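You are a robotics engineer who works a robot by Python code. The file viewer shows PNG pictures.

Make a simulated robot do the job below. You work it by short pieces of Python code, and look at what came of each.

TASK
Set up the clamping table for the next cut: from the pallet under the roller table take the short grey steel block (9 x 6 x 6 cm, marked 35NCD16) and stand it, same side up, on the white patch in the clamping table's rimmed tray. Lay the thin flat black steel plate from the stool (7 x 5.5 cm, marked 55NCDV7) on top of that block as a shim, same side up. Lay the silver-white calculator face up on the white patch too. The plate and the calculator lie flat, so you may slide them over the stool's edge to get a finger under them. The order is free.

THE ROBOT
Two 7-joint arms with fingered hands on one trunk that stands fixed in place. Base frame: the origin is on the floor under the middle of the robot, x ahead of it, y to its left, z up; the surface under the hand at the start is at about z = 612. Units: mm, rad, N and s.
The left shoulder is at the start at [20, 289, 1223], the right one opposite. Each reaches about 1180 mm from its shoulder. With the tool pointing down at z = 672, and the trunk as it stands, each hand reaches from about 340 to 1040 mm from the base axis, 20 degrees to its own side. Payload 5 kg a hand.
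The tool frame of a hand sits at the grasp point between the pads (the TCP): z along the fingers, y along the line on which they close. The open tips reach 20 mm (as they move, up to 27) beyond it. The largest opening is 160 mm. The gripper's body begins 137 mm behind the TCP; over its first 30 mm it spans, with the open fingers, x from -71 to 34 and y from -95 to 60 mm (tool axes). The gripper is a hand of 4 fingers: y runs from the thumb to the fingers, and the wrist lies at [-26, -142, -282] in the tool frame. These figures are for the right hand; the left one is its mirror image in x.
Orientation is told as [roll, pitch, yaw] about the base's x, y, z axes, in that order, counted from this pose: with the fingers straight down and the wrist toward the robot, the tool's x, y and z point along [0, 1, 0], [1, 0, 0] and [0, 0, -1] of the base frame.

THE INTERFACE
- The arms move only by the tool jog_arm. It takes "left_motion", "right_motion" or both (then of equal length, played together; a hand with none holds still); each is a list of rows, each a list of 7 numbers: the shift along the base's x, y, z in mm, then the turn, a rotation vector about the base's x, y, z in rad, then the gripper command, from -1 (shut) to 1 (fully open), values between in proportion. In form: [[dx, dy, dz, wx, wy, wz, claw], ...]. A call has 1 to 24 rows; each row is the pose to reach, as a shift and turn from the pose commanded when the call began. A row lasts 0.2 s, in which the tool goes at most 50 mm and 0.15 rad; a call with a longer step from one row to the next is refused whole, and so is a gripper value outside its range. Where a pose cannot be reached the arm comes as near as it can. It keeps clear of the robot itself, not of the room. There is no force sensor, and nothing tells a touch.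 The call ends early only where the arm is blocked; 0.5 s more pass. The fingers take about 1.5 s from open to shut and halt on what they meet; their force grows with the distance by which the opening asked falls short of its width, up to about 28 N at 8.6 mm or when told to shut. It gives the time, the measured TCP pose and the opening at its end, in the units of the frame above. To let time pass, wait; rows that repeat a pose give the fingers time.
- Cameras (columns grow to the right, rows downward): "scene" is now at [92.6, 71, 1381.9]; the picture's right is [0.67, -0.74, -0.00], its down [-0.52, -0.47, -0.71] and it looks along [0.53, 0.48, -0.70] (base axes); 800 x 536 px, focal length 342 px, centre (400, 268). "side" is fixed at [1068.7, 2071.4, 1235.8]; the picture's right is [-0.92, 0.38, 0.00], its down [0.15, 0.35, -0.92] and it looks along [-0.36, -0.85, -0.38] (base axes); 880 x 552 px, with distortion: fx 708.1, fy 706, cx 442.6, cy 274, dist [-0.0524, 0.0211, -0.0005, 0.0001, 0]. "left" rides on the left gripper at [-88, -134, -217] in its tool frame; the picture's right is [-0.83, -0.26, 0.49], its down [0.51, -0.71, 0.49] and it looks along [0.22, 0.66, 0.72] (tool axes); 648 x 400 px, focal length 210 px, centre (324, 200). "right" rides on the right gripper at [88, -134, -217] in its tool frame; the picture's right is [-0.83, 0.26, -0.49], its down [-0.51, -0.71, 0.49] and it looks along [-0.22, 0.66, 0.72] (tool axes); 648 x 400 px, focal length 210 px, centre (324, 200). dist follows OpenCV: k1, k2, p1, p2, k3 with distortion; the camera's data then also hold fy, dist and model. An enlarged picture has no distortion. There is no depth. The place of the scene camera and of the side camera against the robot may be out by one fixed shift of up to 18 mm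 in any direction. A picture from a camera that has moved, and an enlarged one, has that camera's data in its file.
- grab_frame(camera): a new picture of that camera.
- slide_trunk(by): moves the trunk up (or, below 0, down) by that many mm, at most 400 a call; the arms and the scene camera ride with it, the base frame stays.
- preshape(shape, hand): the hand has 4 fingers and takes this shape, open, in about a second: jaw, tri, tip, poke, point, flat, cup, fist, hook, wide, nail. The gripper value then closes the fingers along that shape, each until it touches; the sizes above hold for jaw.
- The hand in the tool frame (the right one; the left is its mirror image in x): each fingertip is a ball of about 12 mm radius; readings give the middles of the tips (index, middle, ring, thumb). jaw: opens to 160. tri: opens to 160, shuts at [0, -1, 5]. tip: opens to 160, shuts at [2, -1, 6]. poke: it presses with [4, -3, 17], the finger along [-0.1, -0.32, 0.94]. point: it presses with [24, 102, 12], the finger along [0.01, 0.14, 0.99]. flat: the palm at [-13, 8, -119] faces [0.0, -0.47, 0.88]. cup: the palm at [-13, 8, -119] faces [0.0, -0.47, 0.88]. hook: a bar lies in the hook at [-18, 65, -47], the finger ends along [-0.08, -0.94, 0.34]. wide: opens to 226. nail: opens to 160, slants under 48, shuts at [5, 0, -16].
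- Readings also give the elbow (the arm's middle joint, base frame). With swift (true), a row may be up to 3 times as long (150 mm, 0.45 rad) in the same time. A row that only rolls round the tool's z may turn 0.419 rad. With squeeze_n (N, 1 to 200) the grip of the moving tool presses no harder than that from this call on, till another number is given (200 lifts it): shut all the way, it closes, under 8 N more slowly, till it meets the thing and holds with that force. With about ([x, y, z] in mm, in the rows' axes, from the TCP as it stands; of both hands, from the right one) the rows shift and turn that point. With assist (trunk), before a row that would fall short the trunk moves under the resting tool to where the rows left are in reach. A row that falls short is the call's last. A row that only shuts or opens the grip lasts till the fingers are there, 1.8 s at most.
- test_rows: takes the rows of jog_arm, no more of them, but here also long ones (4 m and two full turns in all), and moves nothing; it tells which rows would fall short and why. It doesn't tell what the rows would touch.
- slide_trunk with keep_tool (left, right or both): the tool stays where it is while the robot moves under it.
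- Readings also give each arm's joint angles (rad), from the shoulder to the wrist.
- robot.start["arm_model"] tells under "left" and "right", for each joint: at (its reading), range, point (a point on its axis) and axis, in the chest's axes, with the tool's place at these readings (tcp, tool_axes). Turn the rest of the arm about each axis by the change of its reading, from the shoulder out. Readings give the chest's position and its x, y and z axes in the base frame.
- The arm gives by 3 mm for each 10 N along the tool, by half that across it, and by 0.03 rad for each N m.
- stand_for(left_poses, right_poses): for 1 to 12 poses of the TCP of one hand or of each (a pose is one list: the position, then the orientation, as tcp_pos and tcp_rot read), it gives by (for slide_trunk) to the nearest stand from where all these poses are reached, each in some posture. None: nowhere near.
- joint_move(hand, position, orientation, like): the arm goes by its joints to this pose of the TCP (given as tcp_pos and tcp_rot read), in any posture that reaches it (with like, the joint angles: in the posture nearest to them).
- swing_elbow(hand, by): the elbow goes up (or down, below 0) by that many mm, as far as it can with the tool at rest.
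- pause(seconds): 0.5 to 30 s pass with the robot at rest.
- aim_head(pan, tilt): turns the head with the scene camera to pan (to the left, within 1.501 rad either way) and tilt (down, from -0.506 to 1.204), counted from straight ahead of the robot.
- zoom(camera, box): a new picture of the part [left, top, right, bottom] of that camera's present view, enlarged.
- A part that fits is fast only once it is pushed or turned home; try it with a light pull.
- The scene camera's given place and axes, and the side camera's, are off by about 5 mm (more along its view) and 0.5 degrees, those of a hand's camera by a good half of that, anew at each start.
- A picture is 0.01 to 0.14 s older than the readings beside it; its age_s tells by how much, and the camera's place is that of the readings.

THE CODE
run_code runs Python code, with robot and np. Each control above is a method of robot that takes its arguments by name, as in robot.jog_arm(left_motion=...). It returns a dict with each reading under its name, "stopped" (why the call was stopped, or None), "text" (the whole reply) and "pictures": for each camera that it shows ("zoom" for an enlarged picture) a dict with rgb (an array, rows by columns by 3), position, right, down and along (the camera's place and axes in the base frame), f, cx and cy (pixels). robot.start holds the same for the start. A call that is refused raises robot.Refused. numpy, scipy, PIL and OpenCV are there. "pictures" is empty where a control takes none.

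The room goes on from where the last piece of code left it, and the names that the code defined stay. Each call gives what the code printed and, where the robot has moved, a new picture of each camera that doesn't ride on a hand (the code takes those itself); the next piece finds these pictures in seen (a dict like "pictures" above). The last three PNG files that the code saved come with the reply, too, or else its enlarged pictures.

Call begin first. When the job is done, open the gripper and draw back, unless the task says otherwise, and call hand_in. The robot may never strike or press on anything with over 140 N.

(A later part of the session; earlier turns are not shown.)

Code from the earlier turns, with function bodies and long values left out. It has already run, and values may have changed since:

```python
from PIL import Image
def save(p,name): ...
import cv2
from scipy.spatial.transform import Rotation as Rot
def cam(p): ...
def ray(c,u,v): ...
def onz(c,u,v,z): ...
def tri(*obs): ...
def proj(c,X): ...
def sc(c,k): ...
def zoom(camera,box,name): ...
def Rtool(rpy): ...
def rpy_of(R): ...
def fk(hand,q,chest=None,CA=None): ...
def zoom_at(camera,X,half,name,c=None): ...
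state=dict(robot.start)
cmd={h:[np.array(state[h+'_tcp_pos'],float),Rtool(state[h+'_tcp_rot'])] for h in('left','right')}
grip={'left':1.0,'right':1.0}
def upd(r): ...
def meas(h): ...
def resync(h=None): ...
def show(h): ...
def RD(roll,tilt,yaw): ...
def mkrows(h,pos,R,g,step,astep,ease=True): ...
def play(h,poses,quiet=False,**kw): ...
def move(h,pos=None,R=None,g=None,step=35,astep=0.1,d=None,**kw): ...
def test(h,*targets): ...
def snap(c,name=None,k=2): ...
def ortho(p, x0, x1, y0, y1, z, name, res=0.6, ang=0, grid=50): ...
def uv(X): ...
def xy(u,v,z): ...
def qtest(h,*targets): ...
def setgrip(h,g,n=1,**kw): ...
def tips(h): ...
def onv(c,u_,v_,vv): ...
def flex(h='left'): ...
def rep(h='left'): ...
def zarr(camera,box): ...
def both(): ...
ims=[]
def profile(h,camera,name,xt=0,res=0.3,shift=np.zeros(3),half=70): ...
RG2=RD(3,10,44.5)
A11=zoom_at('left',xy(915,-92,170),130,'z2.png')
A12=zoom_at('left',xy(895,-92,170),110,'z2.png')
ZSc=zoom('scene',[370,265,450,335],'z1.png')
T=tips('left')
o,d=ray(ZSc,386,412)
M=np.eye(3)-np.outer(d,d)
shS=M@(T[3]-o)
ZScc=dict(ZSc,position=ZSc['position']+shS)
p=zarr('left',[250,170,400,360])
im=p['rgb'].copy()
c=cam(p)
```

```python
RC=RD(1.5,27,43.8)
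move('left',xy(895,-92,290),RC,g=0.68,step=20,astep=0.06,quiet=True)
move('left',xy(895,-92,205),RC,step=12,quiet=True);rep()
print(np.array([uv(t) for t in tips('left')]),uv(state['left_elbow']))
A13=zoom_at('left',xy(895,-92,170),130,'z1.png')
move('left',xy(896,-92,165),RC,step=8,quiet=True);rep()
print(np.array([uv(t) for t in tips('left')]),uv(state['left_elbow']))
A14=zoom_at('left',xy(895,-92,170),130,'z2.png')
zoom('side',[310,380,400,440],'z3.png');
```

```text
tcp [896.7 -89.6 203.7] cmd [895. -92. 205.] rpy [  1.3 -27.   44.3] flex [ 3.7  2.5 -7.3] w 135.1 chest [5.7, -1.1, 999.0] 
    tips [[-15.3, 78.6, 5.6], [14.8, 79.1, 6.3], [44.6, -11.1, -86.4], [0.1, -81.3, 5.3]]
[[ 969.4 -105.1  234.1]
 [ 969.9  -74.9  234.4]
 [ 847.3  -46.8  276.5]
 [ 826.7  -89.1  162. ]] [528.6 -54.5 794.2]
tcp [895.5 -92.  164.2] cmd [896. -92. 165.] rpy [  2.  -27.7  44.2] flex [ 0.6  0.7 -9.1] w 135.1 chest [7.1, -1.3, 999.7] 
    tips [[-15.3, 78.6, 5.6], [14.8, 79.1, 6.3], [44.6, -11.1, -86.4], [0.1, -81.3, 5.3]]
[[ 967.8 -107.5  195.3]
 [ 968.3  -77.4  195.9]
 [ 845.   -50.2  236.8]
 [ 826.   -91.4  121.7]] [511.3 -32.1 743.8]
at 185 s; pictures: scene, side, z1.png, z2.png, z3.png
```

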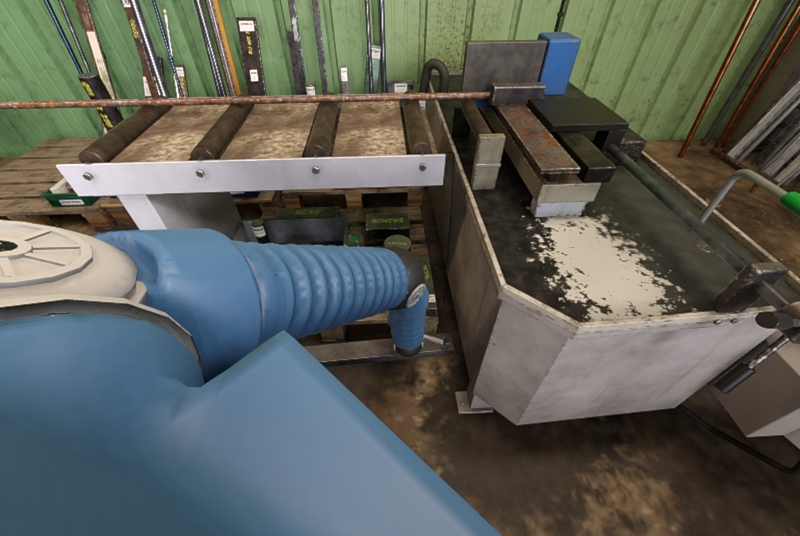

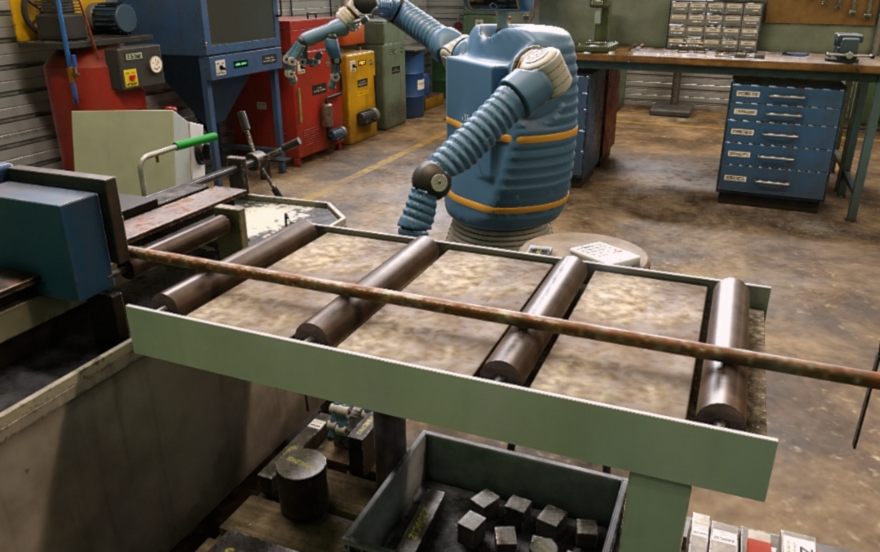

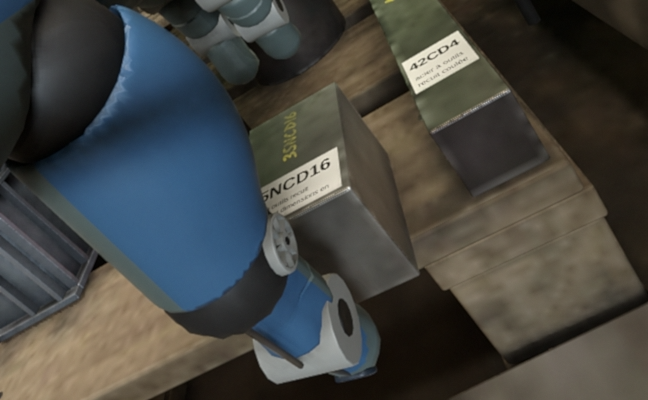

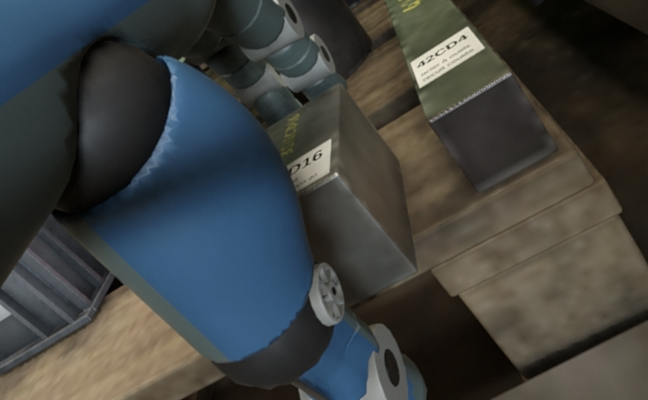

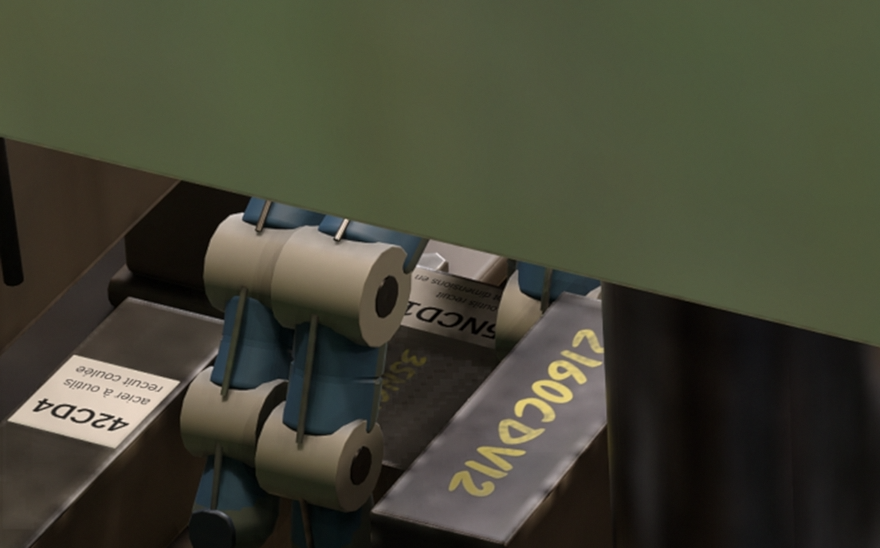

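```python
for k,o in {'FR':[(A12,326,92),(A13,335,84),(A14,342,84)],'NR':[(A12,373,217),(A13,351,189),(A14,337,174)],'NRb':[(A12,415,264),(A13,420,274),(A14,417,271)]}.items():
    X,e=tri(*o);print(k,uv(X),e,uv(onz(*o[2],140 if 'b' in k else 200)))
RC=RD(0,27,43.8)
move('left',xy(899.5,-92,157),RC,step=3,quiet=True);rep()
print(np.array([uv(t) for t in tips('left')]))
setgrip('left',0.35)
print(np.array([uv(t) for t in tips('left')]))
def both():
    a=zarr('left',[250,170,432,340])['rgb'];b=zarr('side',[315,390,395,440])['rgb']
    ims.append(np.hstack([a,cv2.resize(b,(642,400))]))
ims=[];both()
setgrip('left',-1,squeeze_n=5);setgrip('left',-1,n=2,squeeze_n=5);rep()
print(np.array([uv(t) for t in tips('left')]))
both();Image.fromarray(np.vstack(ims[:2])).save('z1.png')
```

```text
FR [ 943.  -123.7  199.9] [0.3 0.8 0.5] [ 941.8 -124.3  200. ]
NR [ 853.6 -121.2  200.1] [0.5 0.4 0.1] [ 854.  -121.1  200. ]
NRb [ 850.5 -122.6  143.3] [0.3 0.7 0.4] [ 853.8 -121.2  140. ]
tcp [898.2 -90.5 156.7] cmd [899.5 -92.  157. ] rpy [  1.  -27.7  43.8] flex [-0.2  4.3 -8.4] w 135.1 chest [7.2, -1.1, 999.7] 
    tips [[-15.3, 78.6, 5.6], [14.8, 79.1, 6.3], [44.0, -11.0, -86.5], [0.1, -81.3, 5.3]]
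[[ 970.3 -106.6  188. ]
 [ 971.3  -76.5  188.1]
 [ 848.5  -47.4  228.8]
 [ 828.7  -89.5  114.2]]
g 0.35 w 109.2 [[-14.8, 68.3, 6.7], [15.2, 65.8, 5.2], [44.4, -11.8, -88.1], [0.5, -70.3, 3.9]] None
[[ 962.4 -108.   182.4]
 [ 959.5  -78.   182.6]
 [ 847.7  -48.5  229.5]
 [ 838.2  -92.3  120.9]]
g -1 w 92.9 [[-15.8, 65.8, 6.8], [15.1, 60.5, 6.1], [44.7, -9.5, -98.9], [-0.9, -53.6, 4.9]] None
g -1 w 92.5 [[-16.2, 66.8, 6.3], [15.1, 60.5, 6.1], [45.8, -8.1, -101.5], [-0.9, -53.6, 4.9]] None
tcp [900.6 -92.3 156. ] cmd [899.5 -92.  157. ] rpy [ -0.4 -27.1  43.9] flex [ 1.9 -0.1 -8.9] w 92.5 chest [7.2, -0.9, 999.7] 
    tips [[-16.2, 66.8, 6.3], [15.1, 60.5, 6.1], [45.8, -8.1, -101.5], [-0.9, -53.6, 4.9]]
[[ 962.8 -109.2  180.9]
 [ 957.5  -77.8  178. ]
 [ 847.8  -45.3  242.4]
 [ 855.1  -92.8  127.2]]
at 191 s; pictures: scene, side, z1.png
```

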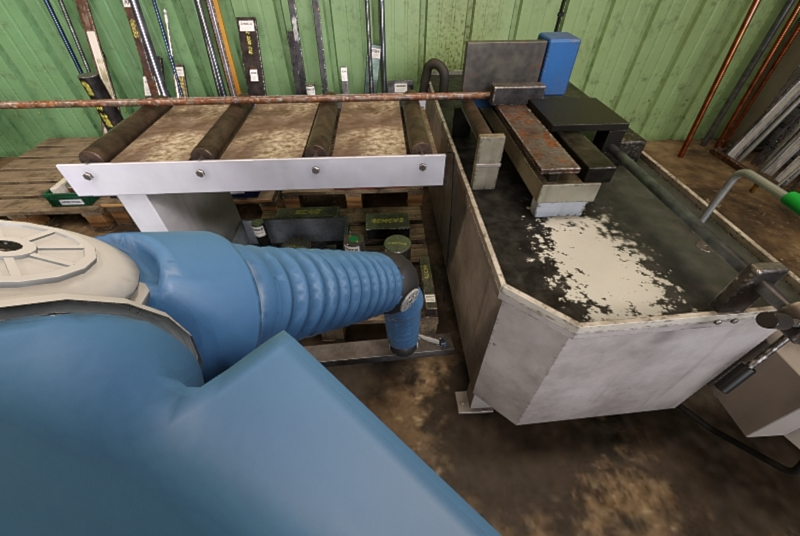

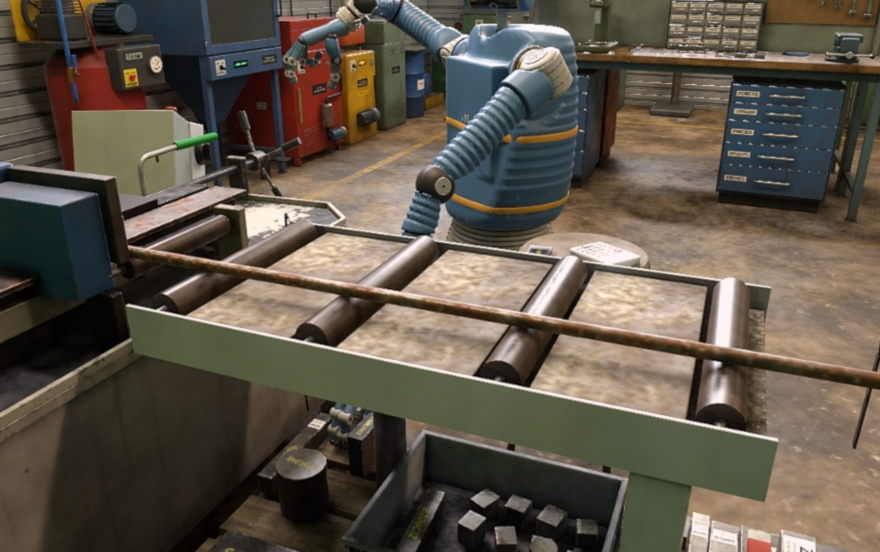

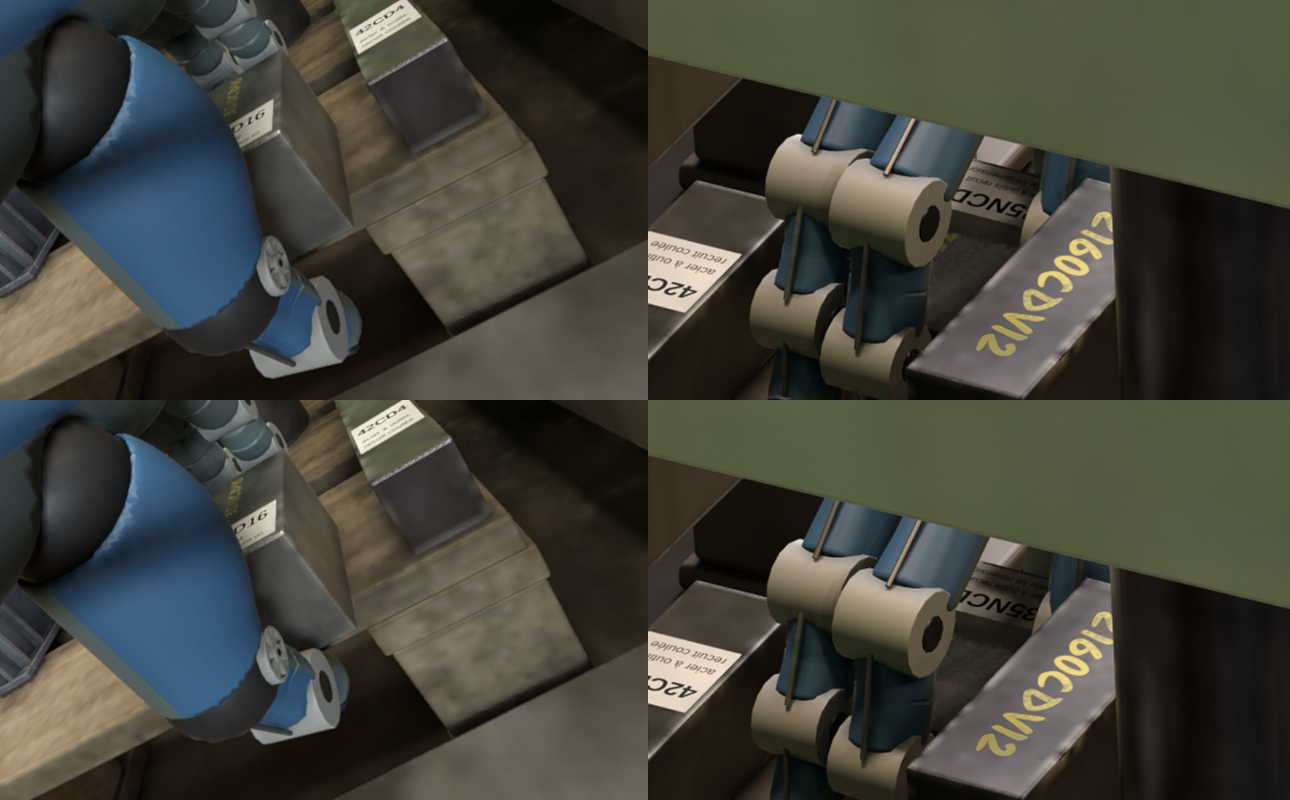

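```python
setgrip('left',0.5,squeeze_n=5)
RC=RD(0,32.5,43.8)
print(qtest('left',(xy(903.5,-92,164.5),RC)))
move('left',xy(903.5,-92,164.5),RC,step=3,astep=0.03,quiet=True);rep()
setgrip('left',-1,squeeze_n=5);setgrip('left',-1,n=2,squeeze_n=5);rep()
print(np.array([uv(t) for t in tips('left')]))
ims=[];both()
setgrip('left',-1,squeeze_n=200);setgrip('left',-1,n=3);rep()
print(np.array([uv(t) for t in tips('left')]))
both();Image.fromarray(np.vstack(ims[:2])).save('z1.png')
```

```text
g 0.5 w 119.8 [[-14.6, 72.7, 6.1], [15.0, 71.7, 5.9], [44.3, -12.1, -85.7], [-0.3, -74.1, 5.2]] None
every row is in reach
tcp [905.8 -90.8 162.1] cmd [903.5 -92.  164.5] rpy [ -0.1 -32.7  44.3] flex [ 1.6  2.9 -7.8] w 119.4 chest [7.2, -0.9, 999.7] 
    tips [[-15.1, 71.5, 6.0], [15.0, 71.7, 5.9], [44.8, -10.7, -87.4], [-0.3, -74.1, 5.2]]
g -1 w 90.4 [[-15.3, 56.9, 5.3], [15.1, 55.0, 6.4], [45.3, -10.1, -96.8], [-0.1, -59.6, 4.9]] None
g -1 w 90.4 [[-15.3, 56.9, 5.3], [15.1, 55.0, 6.4], [44.8, -8.3, -101.2], [-0.1, -59.6, 4.9]] None
tcp [905.8 -90.8 161.6] cmd [903.5 -92.  164.5] rpy [ -0.2 -32.7  44.3] flex [ 0.6  2.  -8.8] w 90.4 chest [7.3, -0.9, 999.7] 
    tips [[-15.3, 56.9, 5.3], [15.1, 55.0, 6.4], [44.8, -8.3, -101.2], [-0.1, -59.6, 4.9]]
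[[ 956.5 -106.3  187.9]
 [ 955.6  -75.9  185.8]
 [ 844.4  -45.4  242.2]
 [ 858.2  -90.8  125.3]]
g -1 w 85.8 [[-14.7, 55.8, 5.7], [15.2, 54.3, 6.7], [44.7, -6.8, -102.0], [0.4, -57.4, 4.4]] None
g -1 w 85.4 [[-14.7, 55.8, 5.7], [15.2, 54.3, 6.7], [45.0, -7.2, -102.5], [0.4, -57.4, 4.4]] None
tcp [905.8 -90.7 160.8] cmd [903.5 -92.  164.5] rpy [ -0.2 -32.7  44.2] flex [ 4.3  0.9 -7.6] w 85.4 chest [5.9, 0.1, 999.5] 
    tips [[-14.7, 55.8, 5.7], [15.2, 54.3, 6.7], [45.0, -7.2, -102.5], [0.4, -57.4, 4.4]]
[[ 955.7 -105.6  186.1]
 [ 955.2  -75.7  184.4]
 [ 844.7  -45.1  243.1]
 [ 859.8  -90.1  126.1]]
at 200 s; pictures: scene, side, z1.png
```

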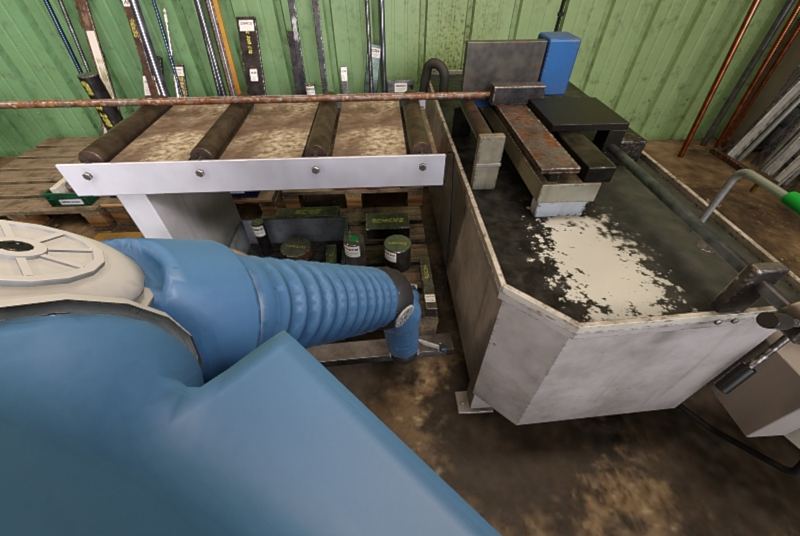

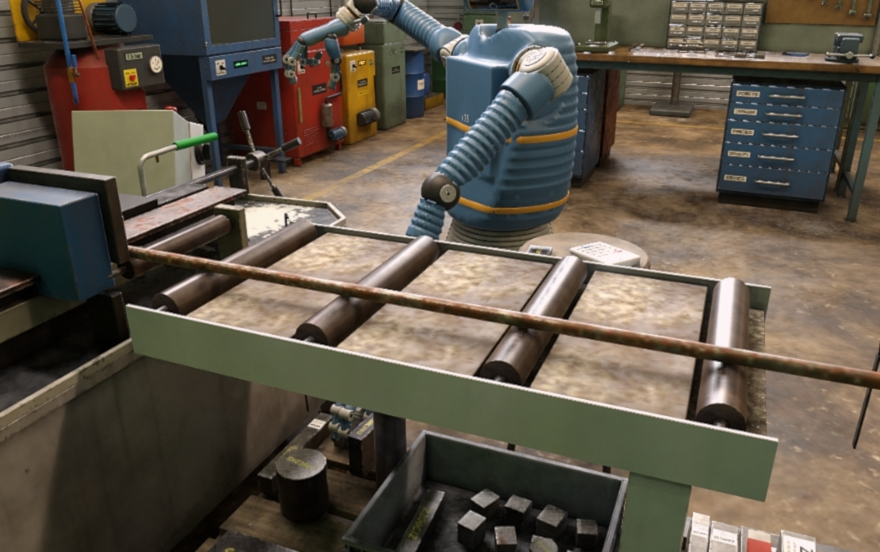

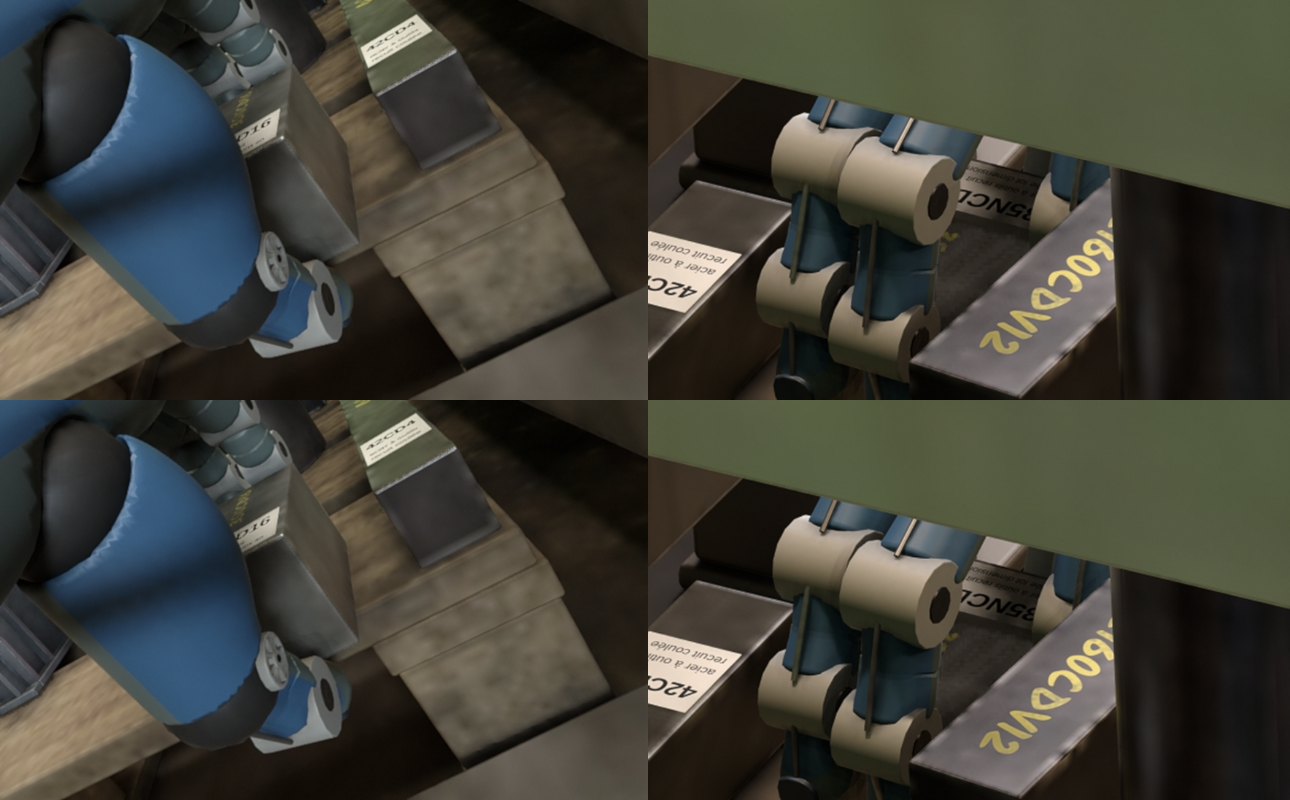

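```python
ims=[]
move('left',d=xy(-6,0,2),step=1.5,quiet=True);rep();both()
for d in [7,6,6]:
    move('left',d=xy(2,0,d),step=1.5,quiet=True);rep();both()
Image.fromarray(np.vstack(ims[:2])).save('z1.png');Image.fromarray(np.vstack(ims[2:])).save('z2.png')
```

```text
tcp [900.  -90.3 160.7] cmd [897.5 -92.  166.5] rpy [ -0.2 -32.7  44.3] flex [ 2.5  1.7 -9.6] w 85.0 chest [7.8, -0.4, 1000.4] 
    tips [[-15.0, 55.8, 5.8], [15.4, 53.0, 5.3], [45.0, -7.2, -102.5], [0.1, -58.1, 3.0]]
tcp [901.3 -89.5 163.6] cmd [899.5 -92.  173.5] rpy [ -0.1 -32.8  44.2] flex [ 3.6  1.8 -7.5] w 83.9 chest [7.2, 0.3, 999.0] 
    tips [[-15.2, 53.1, 6.2], [15.1, 51.3, 5.8], [45.0, -7.2, -102.5], [-1.3, -60.8, 3.8]]
tcp [903.7 -91.3 176.6] cmd [901.5 -92.  179.5] rpy [ -0.5 -32.4  44.3] flex [ 4.4  2.6 -7.6] w 83.8 chest [7.3, 0.3, 999.0] 
    tips [[-15.5, 51.8, 6.0], [15.1, 51.3, 5.8], [45.0, -7.2, -102.5], [-1.3, -60.8, 3.8]]
tcp [904.4 -91.5 182.3] cmd [903.5 -92.  185.5] rpy [ -0.3 -32.3  44.1] flex [ 2.9  1.7 -8.6] w 83.8 chest [7.3, 0.3, 999.1] 
    tips [[-15.5, 51.8, 6.0], [15.1, 51.3, 5.8], [45.0, -7.2, -102.5], [-1.3, -60.8, 3.8]]
at 208 s; pictures: scene, side, z1.png, z2.png
```

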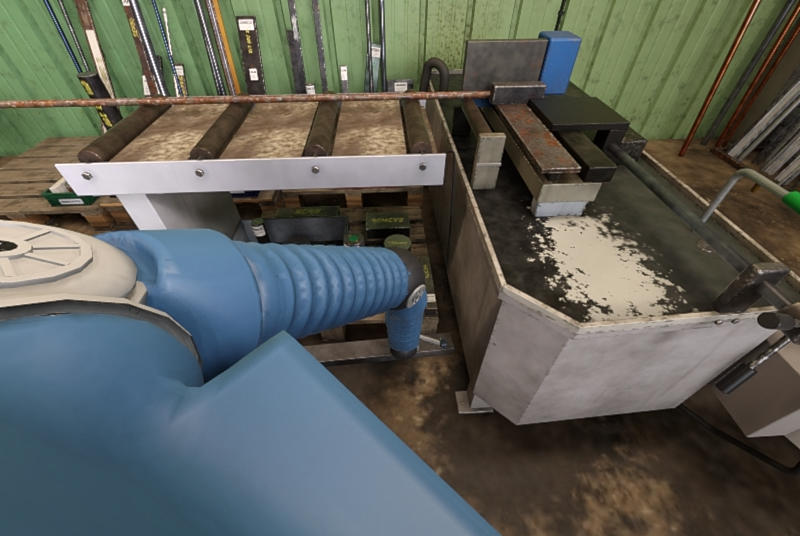

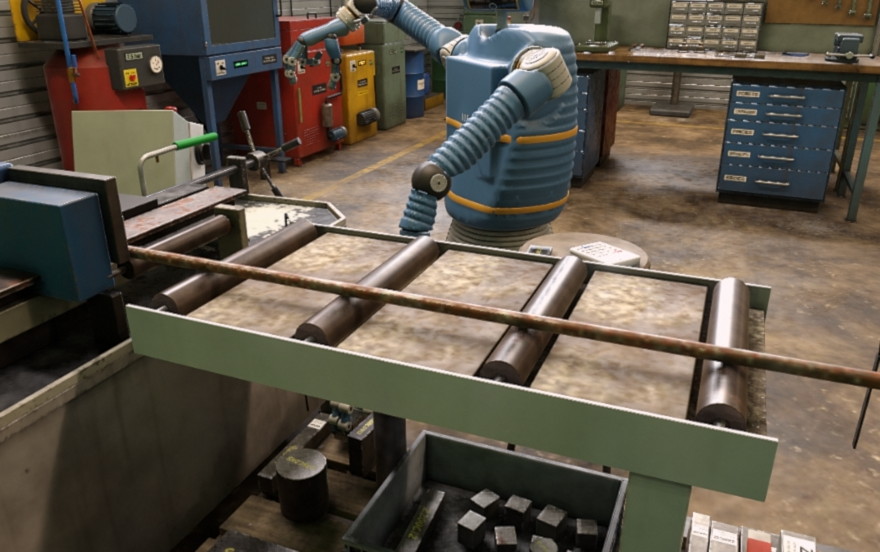

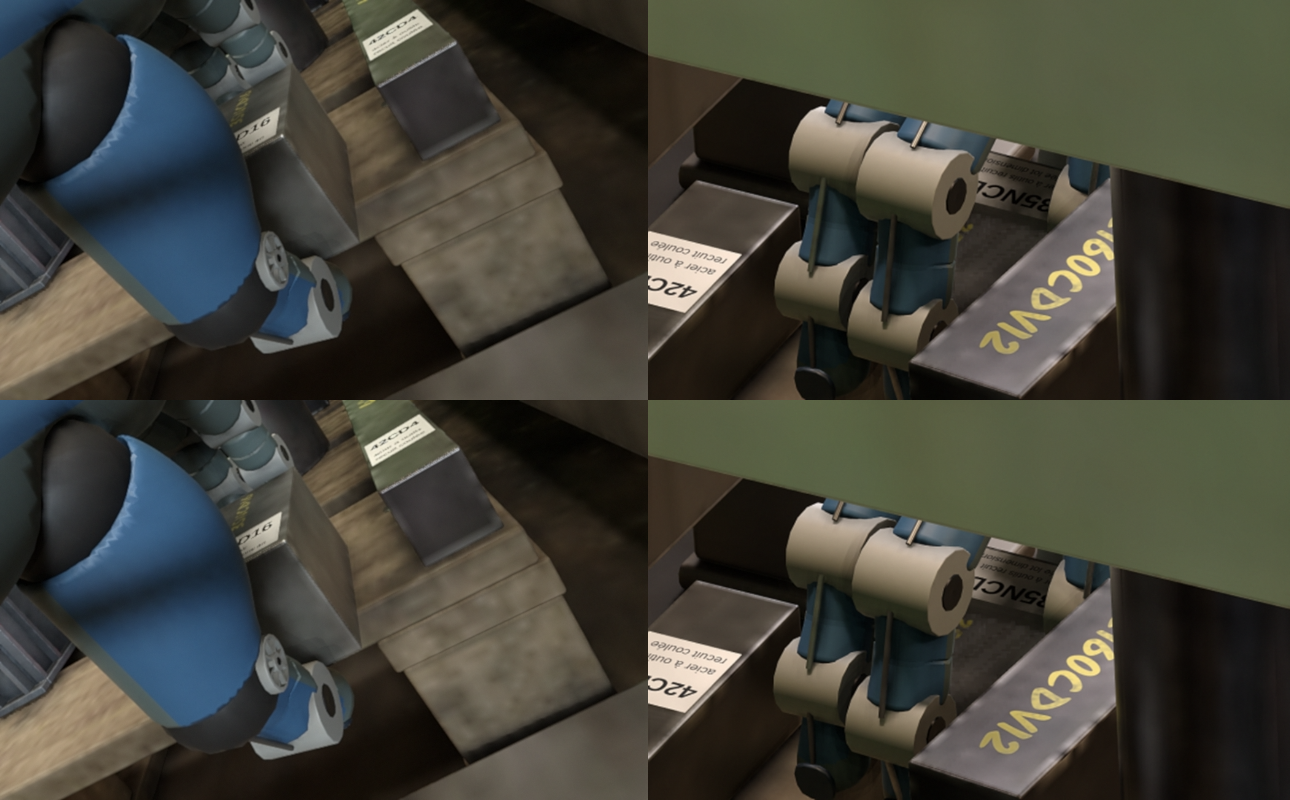

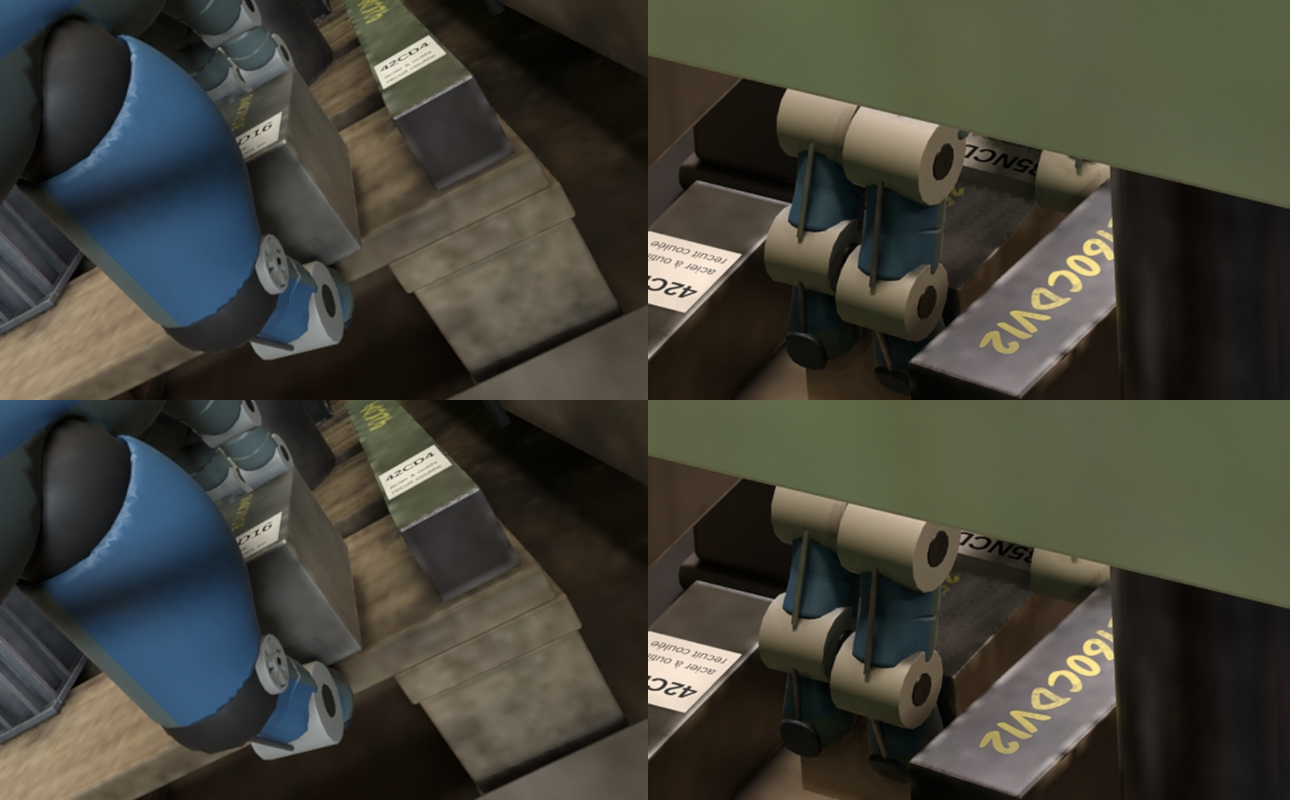

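```python
def blk(): return zarr('left',[250,170,432,340])['rgb']
ref=blk()
ims=[]
move('left',xy(903,-92,203),step=3,quiet=True)
RH=RD(0,20,43.8)
move('left',xy(903,-92,205),RH,step=3,astep=0.02,quiet=True);rep();a=blk()
upd(robot.pause(seconds=6));rep();b=blk()
move('left',d=[0,0,25],step=12,quiet=True);move('left',d=[0,0,-20],step=12,quiet=True);rep();c=blk()
Image.fromarray(np.vstack([np.hstack([ref,a]),np.hstack([b,c])])).save('z1.png')
show('left')
```

```text
tcp [903.8 -89.3 202.6] cmd [903. -92. 205.] rpy [ -0.4 -19.8  44.1] flex [ 3.1  1.5 -7.1] w 83.8 chest [8.4, 1.6, 1004.0] 
    tips [[-14.6, 52.7, 5.2], [15.1, 51.3, 5.8], [45.0, -7.2, -102.5], [-1.3, -60.8, 3.8]]
tcp [904.  -89.2 202.9] cmd [903. -92. 205.] rpy [ -0.3 -19.9  44. ] flex [ 2.9  1.8 -6.8] w 83.8 chest [8.4, 1.7, 1003.9] 
    tips [[-14.6, 52.7, 5.2], [15.1, 51.3, 5.8], [45.0, -7.2, -102.5], [-1.3, -60.8, 3.8]]
tcp [904.8 -91.2 207.6] cmd [903. -92. 210.] rpy [ -0.3 -19.9  44. ] flex [ 3.7 -0.2 -8.2] w 83.8 chest [8.6, 1.8, 1003.9] 
    tips [[-14.6, 52.7, 5.2], [15.1, 51.3, 5.8], [45.0, -7.2, -102.5], [-1.3, -60.8, 3.8]]
left t 221.0 pos [709.3, 569.1, 207.6] rpy° [ -0.3 -19.9  44. ] w 83.8 elbow [430.1, 348.9, 827.2] q [1.232, 0.126, -0.148, 1.07, 0.674, 0.761, 0.063] stopped None
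at 221 s; pictures: scene, side, z1.png
```

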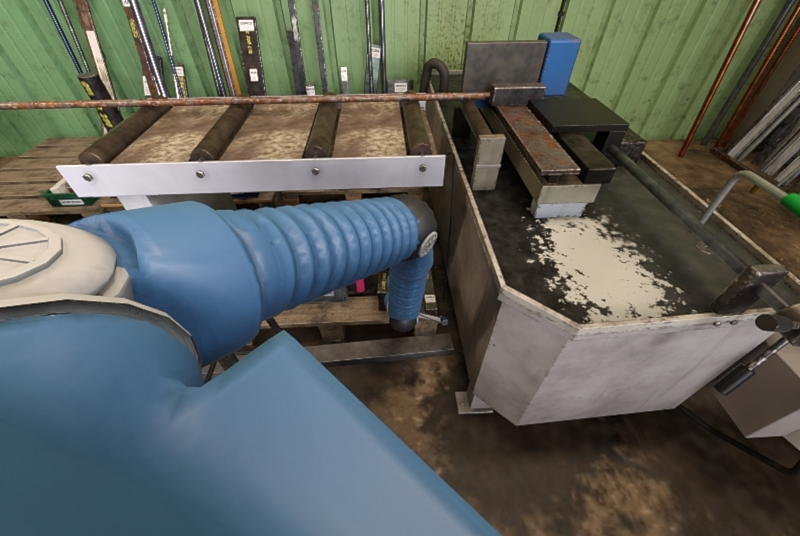

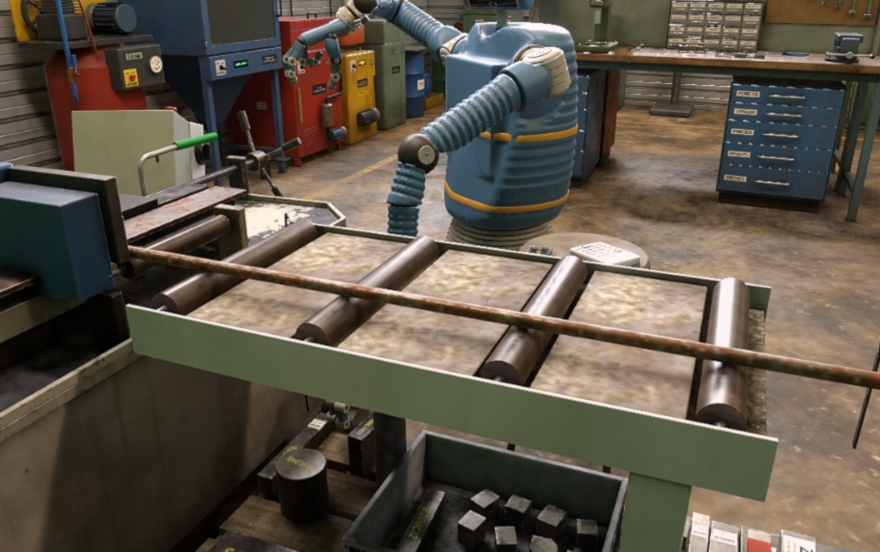

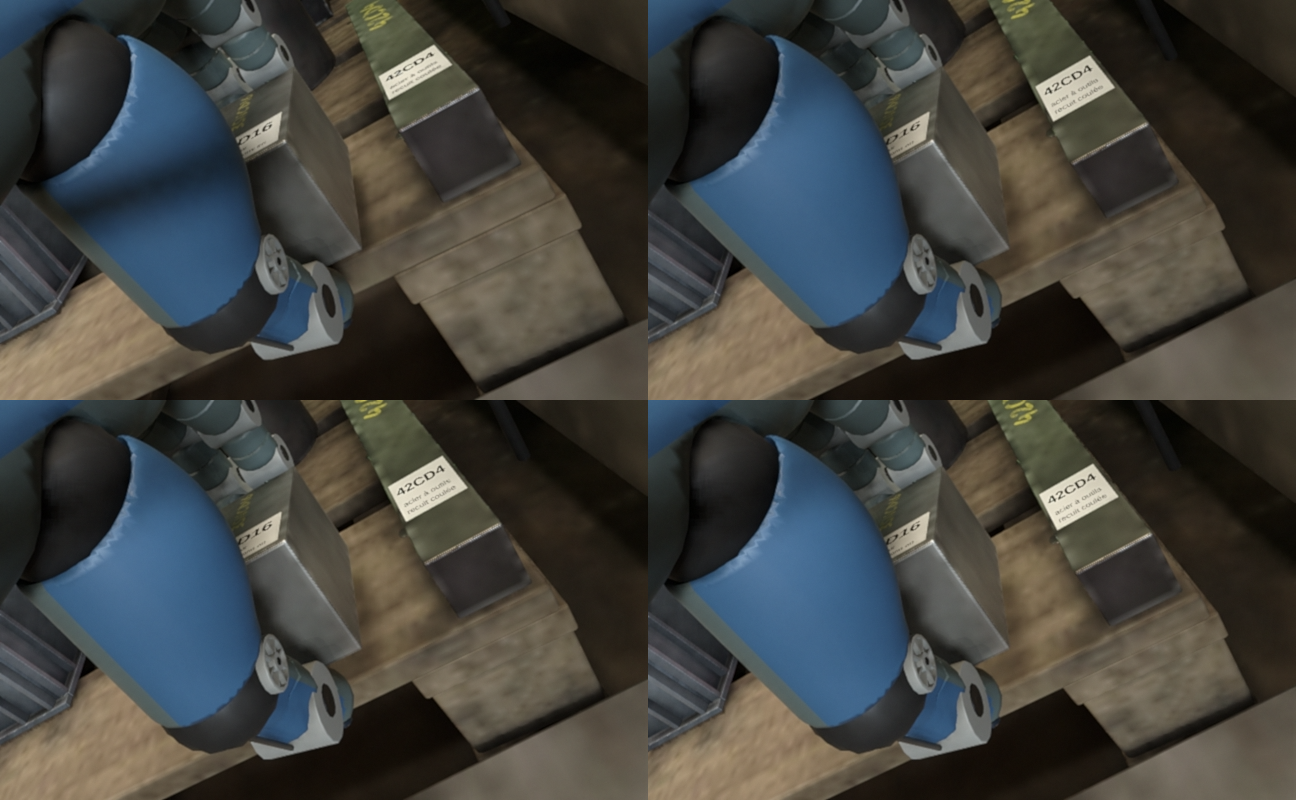

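```python
def gentle(h,pos=None,R=None,g=None,vmax=20,amax=0.05,d=None,**kw):
    p0,R0=cmd[h][0].copy(),cmd[h][1].copy()
    if pos is None: pos=p0+(0 if d is None else np.array(d,float))
    if R is None: R=R0
    if g is None: g=grip[h]
    dp=np.array(pos,float)-p0; rv=Rot.from_matrix(R@R0.T).as_rotvec()
    n=max(3,int(np.ceil(1.57*max(np.linalg.norm(dp)/vmax,np.linalg.norm(rv)/amax))))
    k=int(np.ceil(n/24));m=int(np.ceil(n/k))
    for j in range(k):
        s=(j+(1-np.cos(np.pi*np.arange(1,m+1)/m))/2)/k
        if not play(h,[(p0+dp*t,Rot.from_rotvec(rv*t).as_matrix()@R0,g) for t in s],quiet=True,**kw): return False
    return True
print(qtest('left',(xy(880,-92,300),RH),(xy(760,-92,450),RH)))
gentle('left',xy(880,-92,300));rep();a=blk()
gentle('left',xy(760,-92,470));rep();b=blk()
show('left')
Image.fromarray(np.vstack([np.hstack([ref,a]),np.hstack([b,b])])).save('z1.png')
```

```text
every row is in reach
tcp [879.9 -91.5 298.5] cmd [880. -92. 300.] rpy [ -0.3 -19.9  44. ] flex [ 3.2 -0.3 -7. ] w 83.8 chest [8.4, 1.5, 1003.9] 
    tips [[-14.6, 52.7, 5.2], [15.1, 51.3, 5.8], [45.0, -7.2, -102.5], [-1.3, -60.8, 3.8]]
tcp [760.9 -91.4 467.8] cmd [760. -92. 470.] rpy [ -0.3 -19.9  44. ] flex [ 4.5  1.5 -5.6] w 83.7 chest [8.1, -0.2, 1008.9] 
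    tips [[-14.6, 52.7, 5.2], [15.1, 51.3, 5.8], [45.0, -7.2, -102.5], [-1.3, -60.8, 3.8]]
left t 227.0 pos [606.8, 468.1, 467.8] rpy° [ -0.3 -19.9  44. ] w 83.7 elbow [459.0, 283.1, 1098.3] q [1.841, -0.021, -0.112, 2.03, 0.616, 1.073, 0.251] stopped None
at 227 s; pictures: scene, side, z1.png
```

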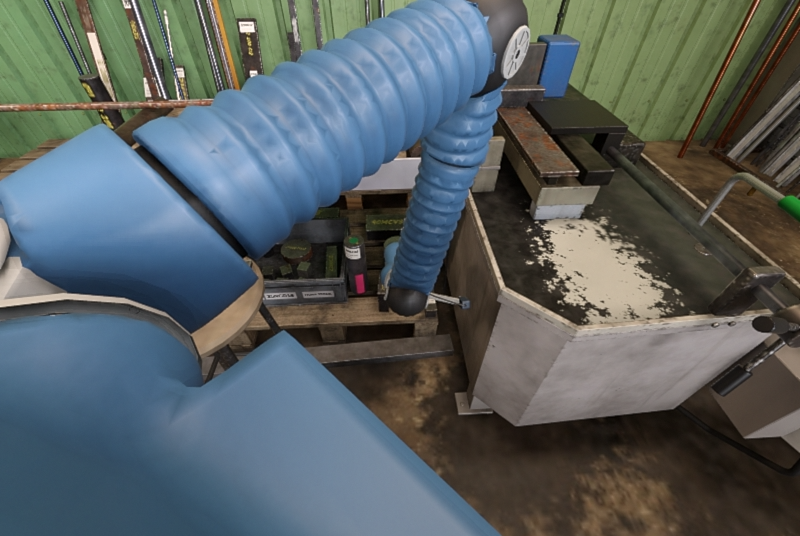

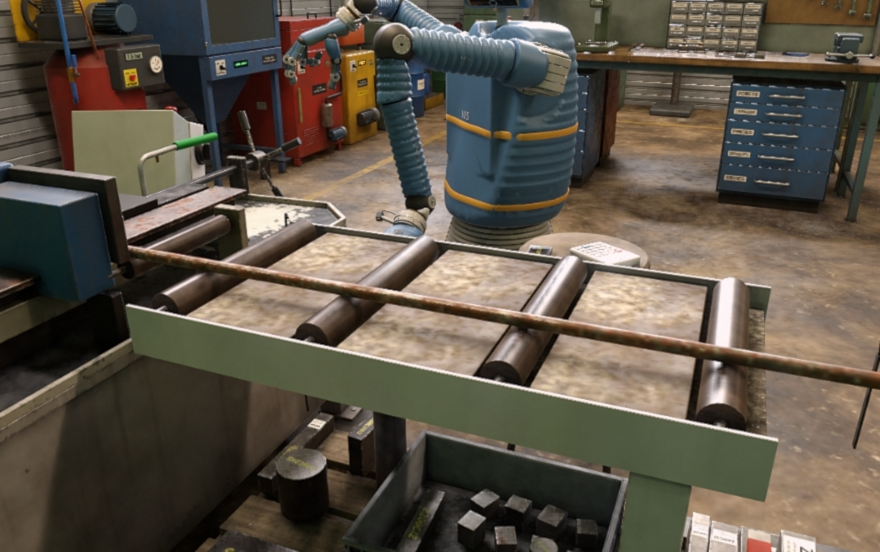

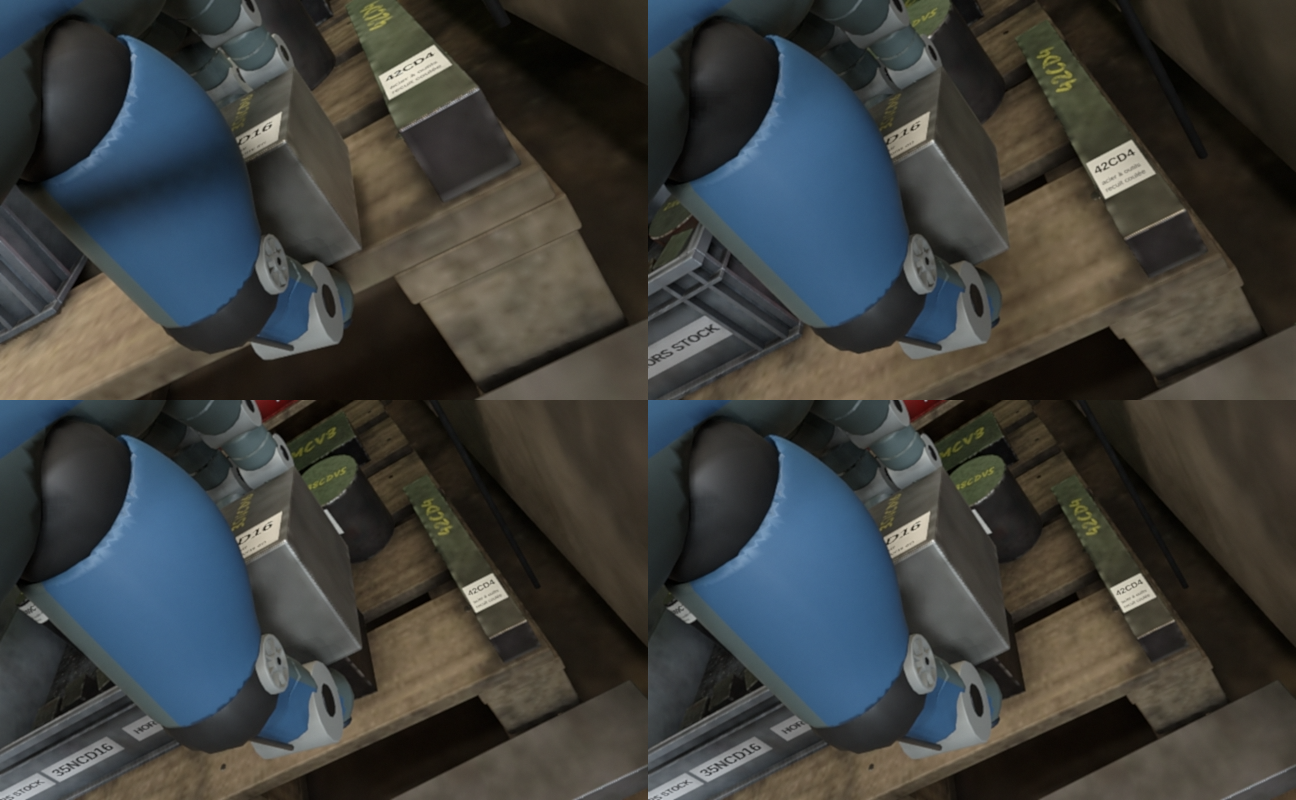

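```python
c0=cmd['left'][0].copy();z0=state['chest position'][2]
upd(robot.slide_trunk(by=60));a=blk();print(state['left_grip_width'])
upd(robot.slide_trunk(by=130));resync();cmd['left'][1]=RH.copy() if False else cmd['left'][1]
rep();b=blk();show('right')
Image.fromarray(np.hstack([a,b])).save('z1.png')
for yaw in [-45.5,-30]:
    print(qtest('left',(xy(760,-92,770),RH),(xy(740,-300,770),RD(0,20,0)),(xy(742,-517,760),RD(0,20,yaw)),(xy(742,-517,645),RD(0,10,yaw))))
```

```text
83.7
tcp [762.2 -90.8 656.6] cmd [762.2 -90.8 656.6] rpy [ -0.3 -19.9  44. ] flex [ 7.2  4.9 -7. ] w 83.7 chest [8.4, -1.7, 1197.3] 
    tips [[-14.6, 52.7, 5.2], [15.1, 51.3, 5.8], [45.0, -7.2, -102.5], [-1.3, -60.8, 3.8]]
right t 230.5 pos [539.2, -380.4, 1119.5] rpy° [  0.1  -9.9 -14.8] w 104.5 elbow [112.9, -706.9, 1338.3] q [2.684, 1.246, 0.904, 2.416, 1.271, 1.422, -1.772] stopped None
every row is in reach
every row is in reach
at 231 s; pictures: scene, side, z1.png
```

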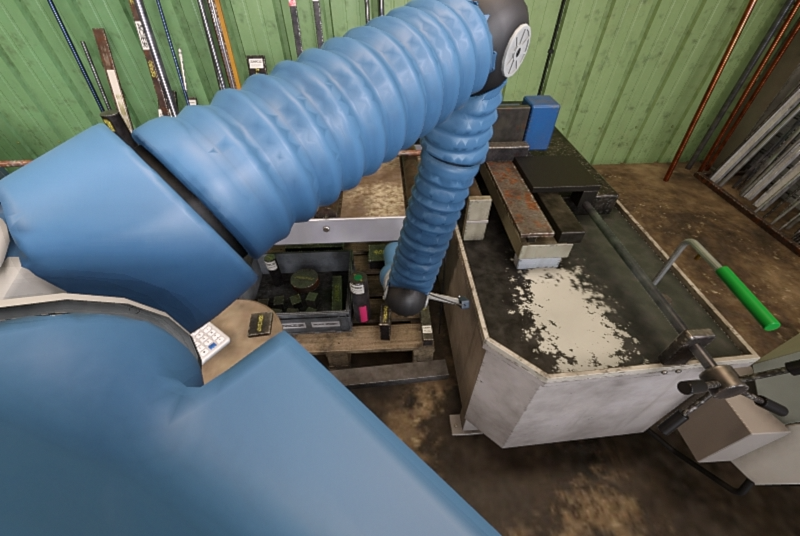

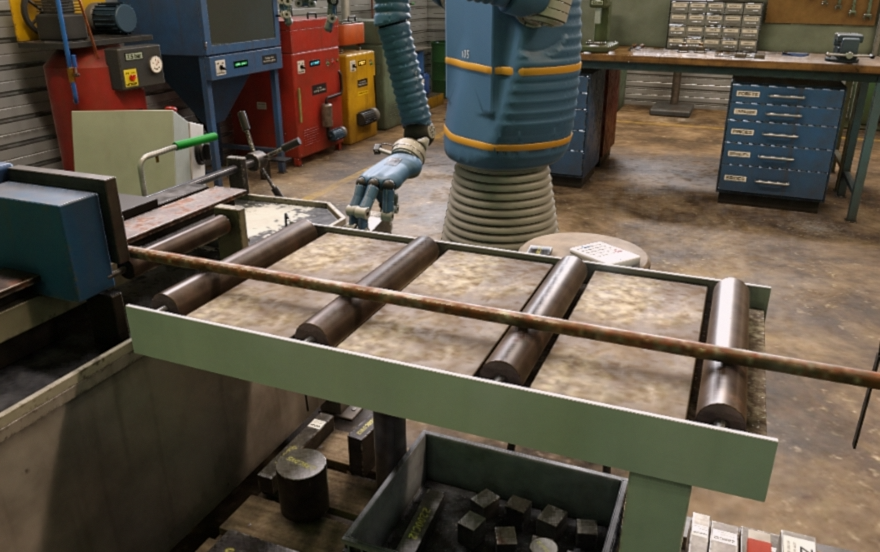

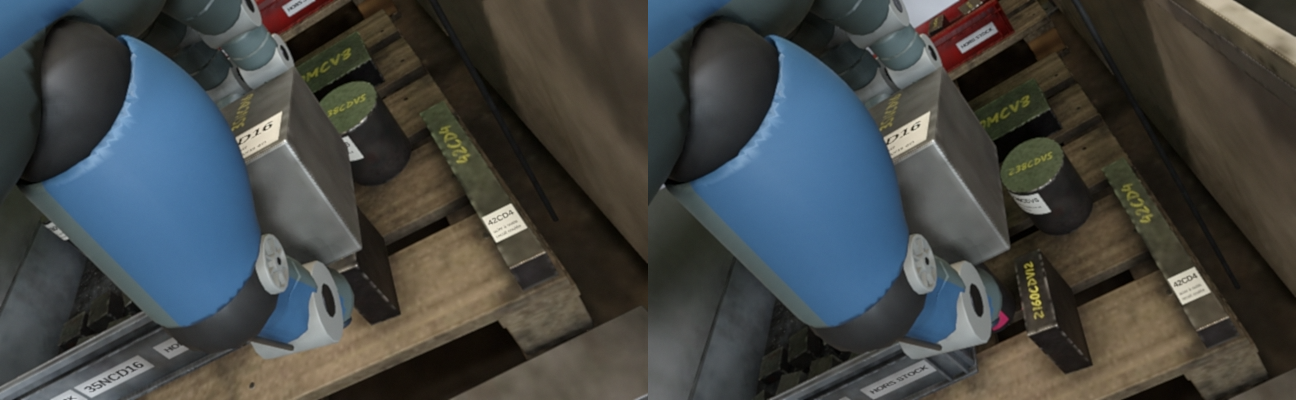

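```python
ok=gentle('left',xy(740,-92,780),RH)
ok=ok and gentle('left',xy(715,-330,780),RD(0,20,-5),vmax=22,amax=0.07);a=blk();show('left')
ok=ok and gentle('left',xy(735,-517,750),RD(0,20,-45.5),vmax=22,amax=0.07);b=blk();rep();show('left')
Image.fromarray(np.hstack([a,b])).save('z1.png')
L8=snap('left','left.png')
```

```text
left t 238.4 pos [740.0, 265.3, 778.8] rpy° [  0.1 -20.1  -5. ] w 83.7 elbow [418.9, 279.8, 1405.9] q [2.112, -0.024, -0.073, 1.991, -0.164, 0.894, 0.11] stopped None
tcp [ 733.4 -516.5  750.2] cmd [ 735. -517.  750.] rpy [  0.  -20.  -45.6] flex [ 5.6  3.4 -7.6] w 83.6 chest [11.7, -1.8, 1200.2] 
    tips [[-14.6, 52.7, 5.2], [15.1, 51.3, 5.8], [45.0, -7.2, -102.5], [-0.1, -59.5, 3.1]]
left t 242.0 pos [885.1, 145.7, 750.2] rpy° [  0.  -20.  -45.6] w 83.6 elbow [460.0, 338.4, 1284.0] q [1.833, 0.113, 0.075, 1.196, -1.447, 0.641, 0.745] stopped None
at 242 s; pictures: scene, side, z1.png, left.png
```

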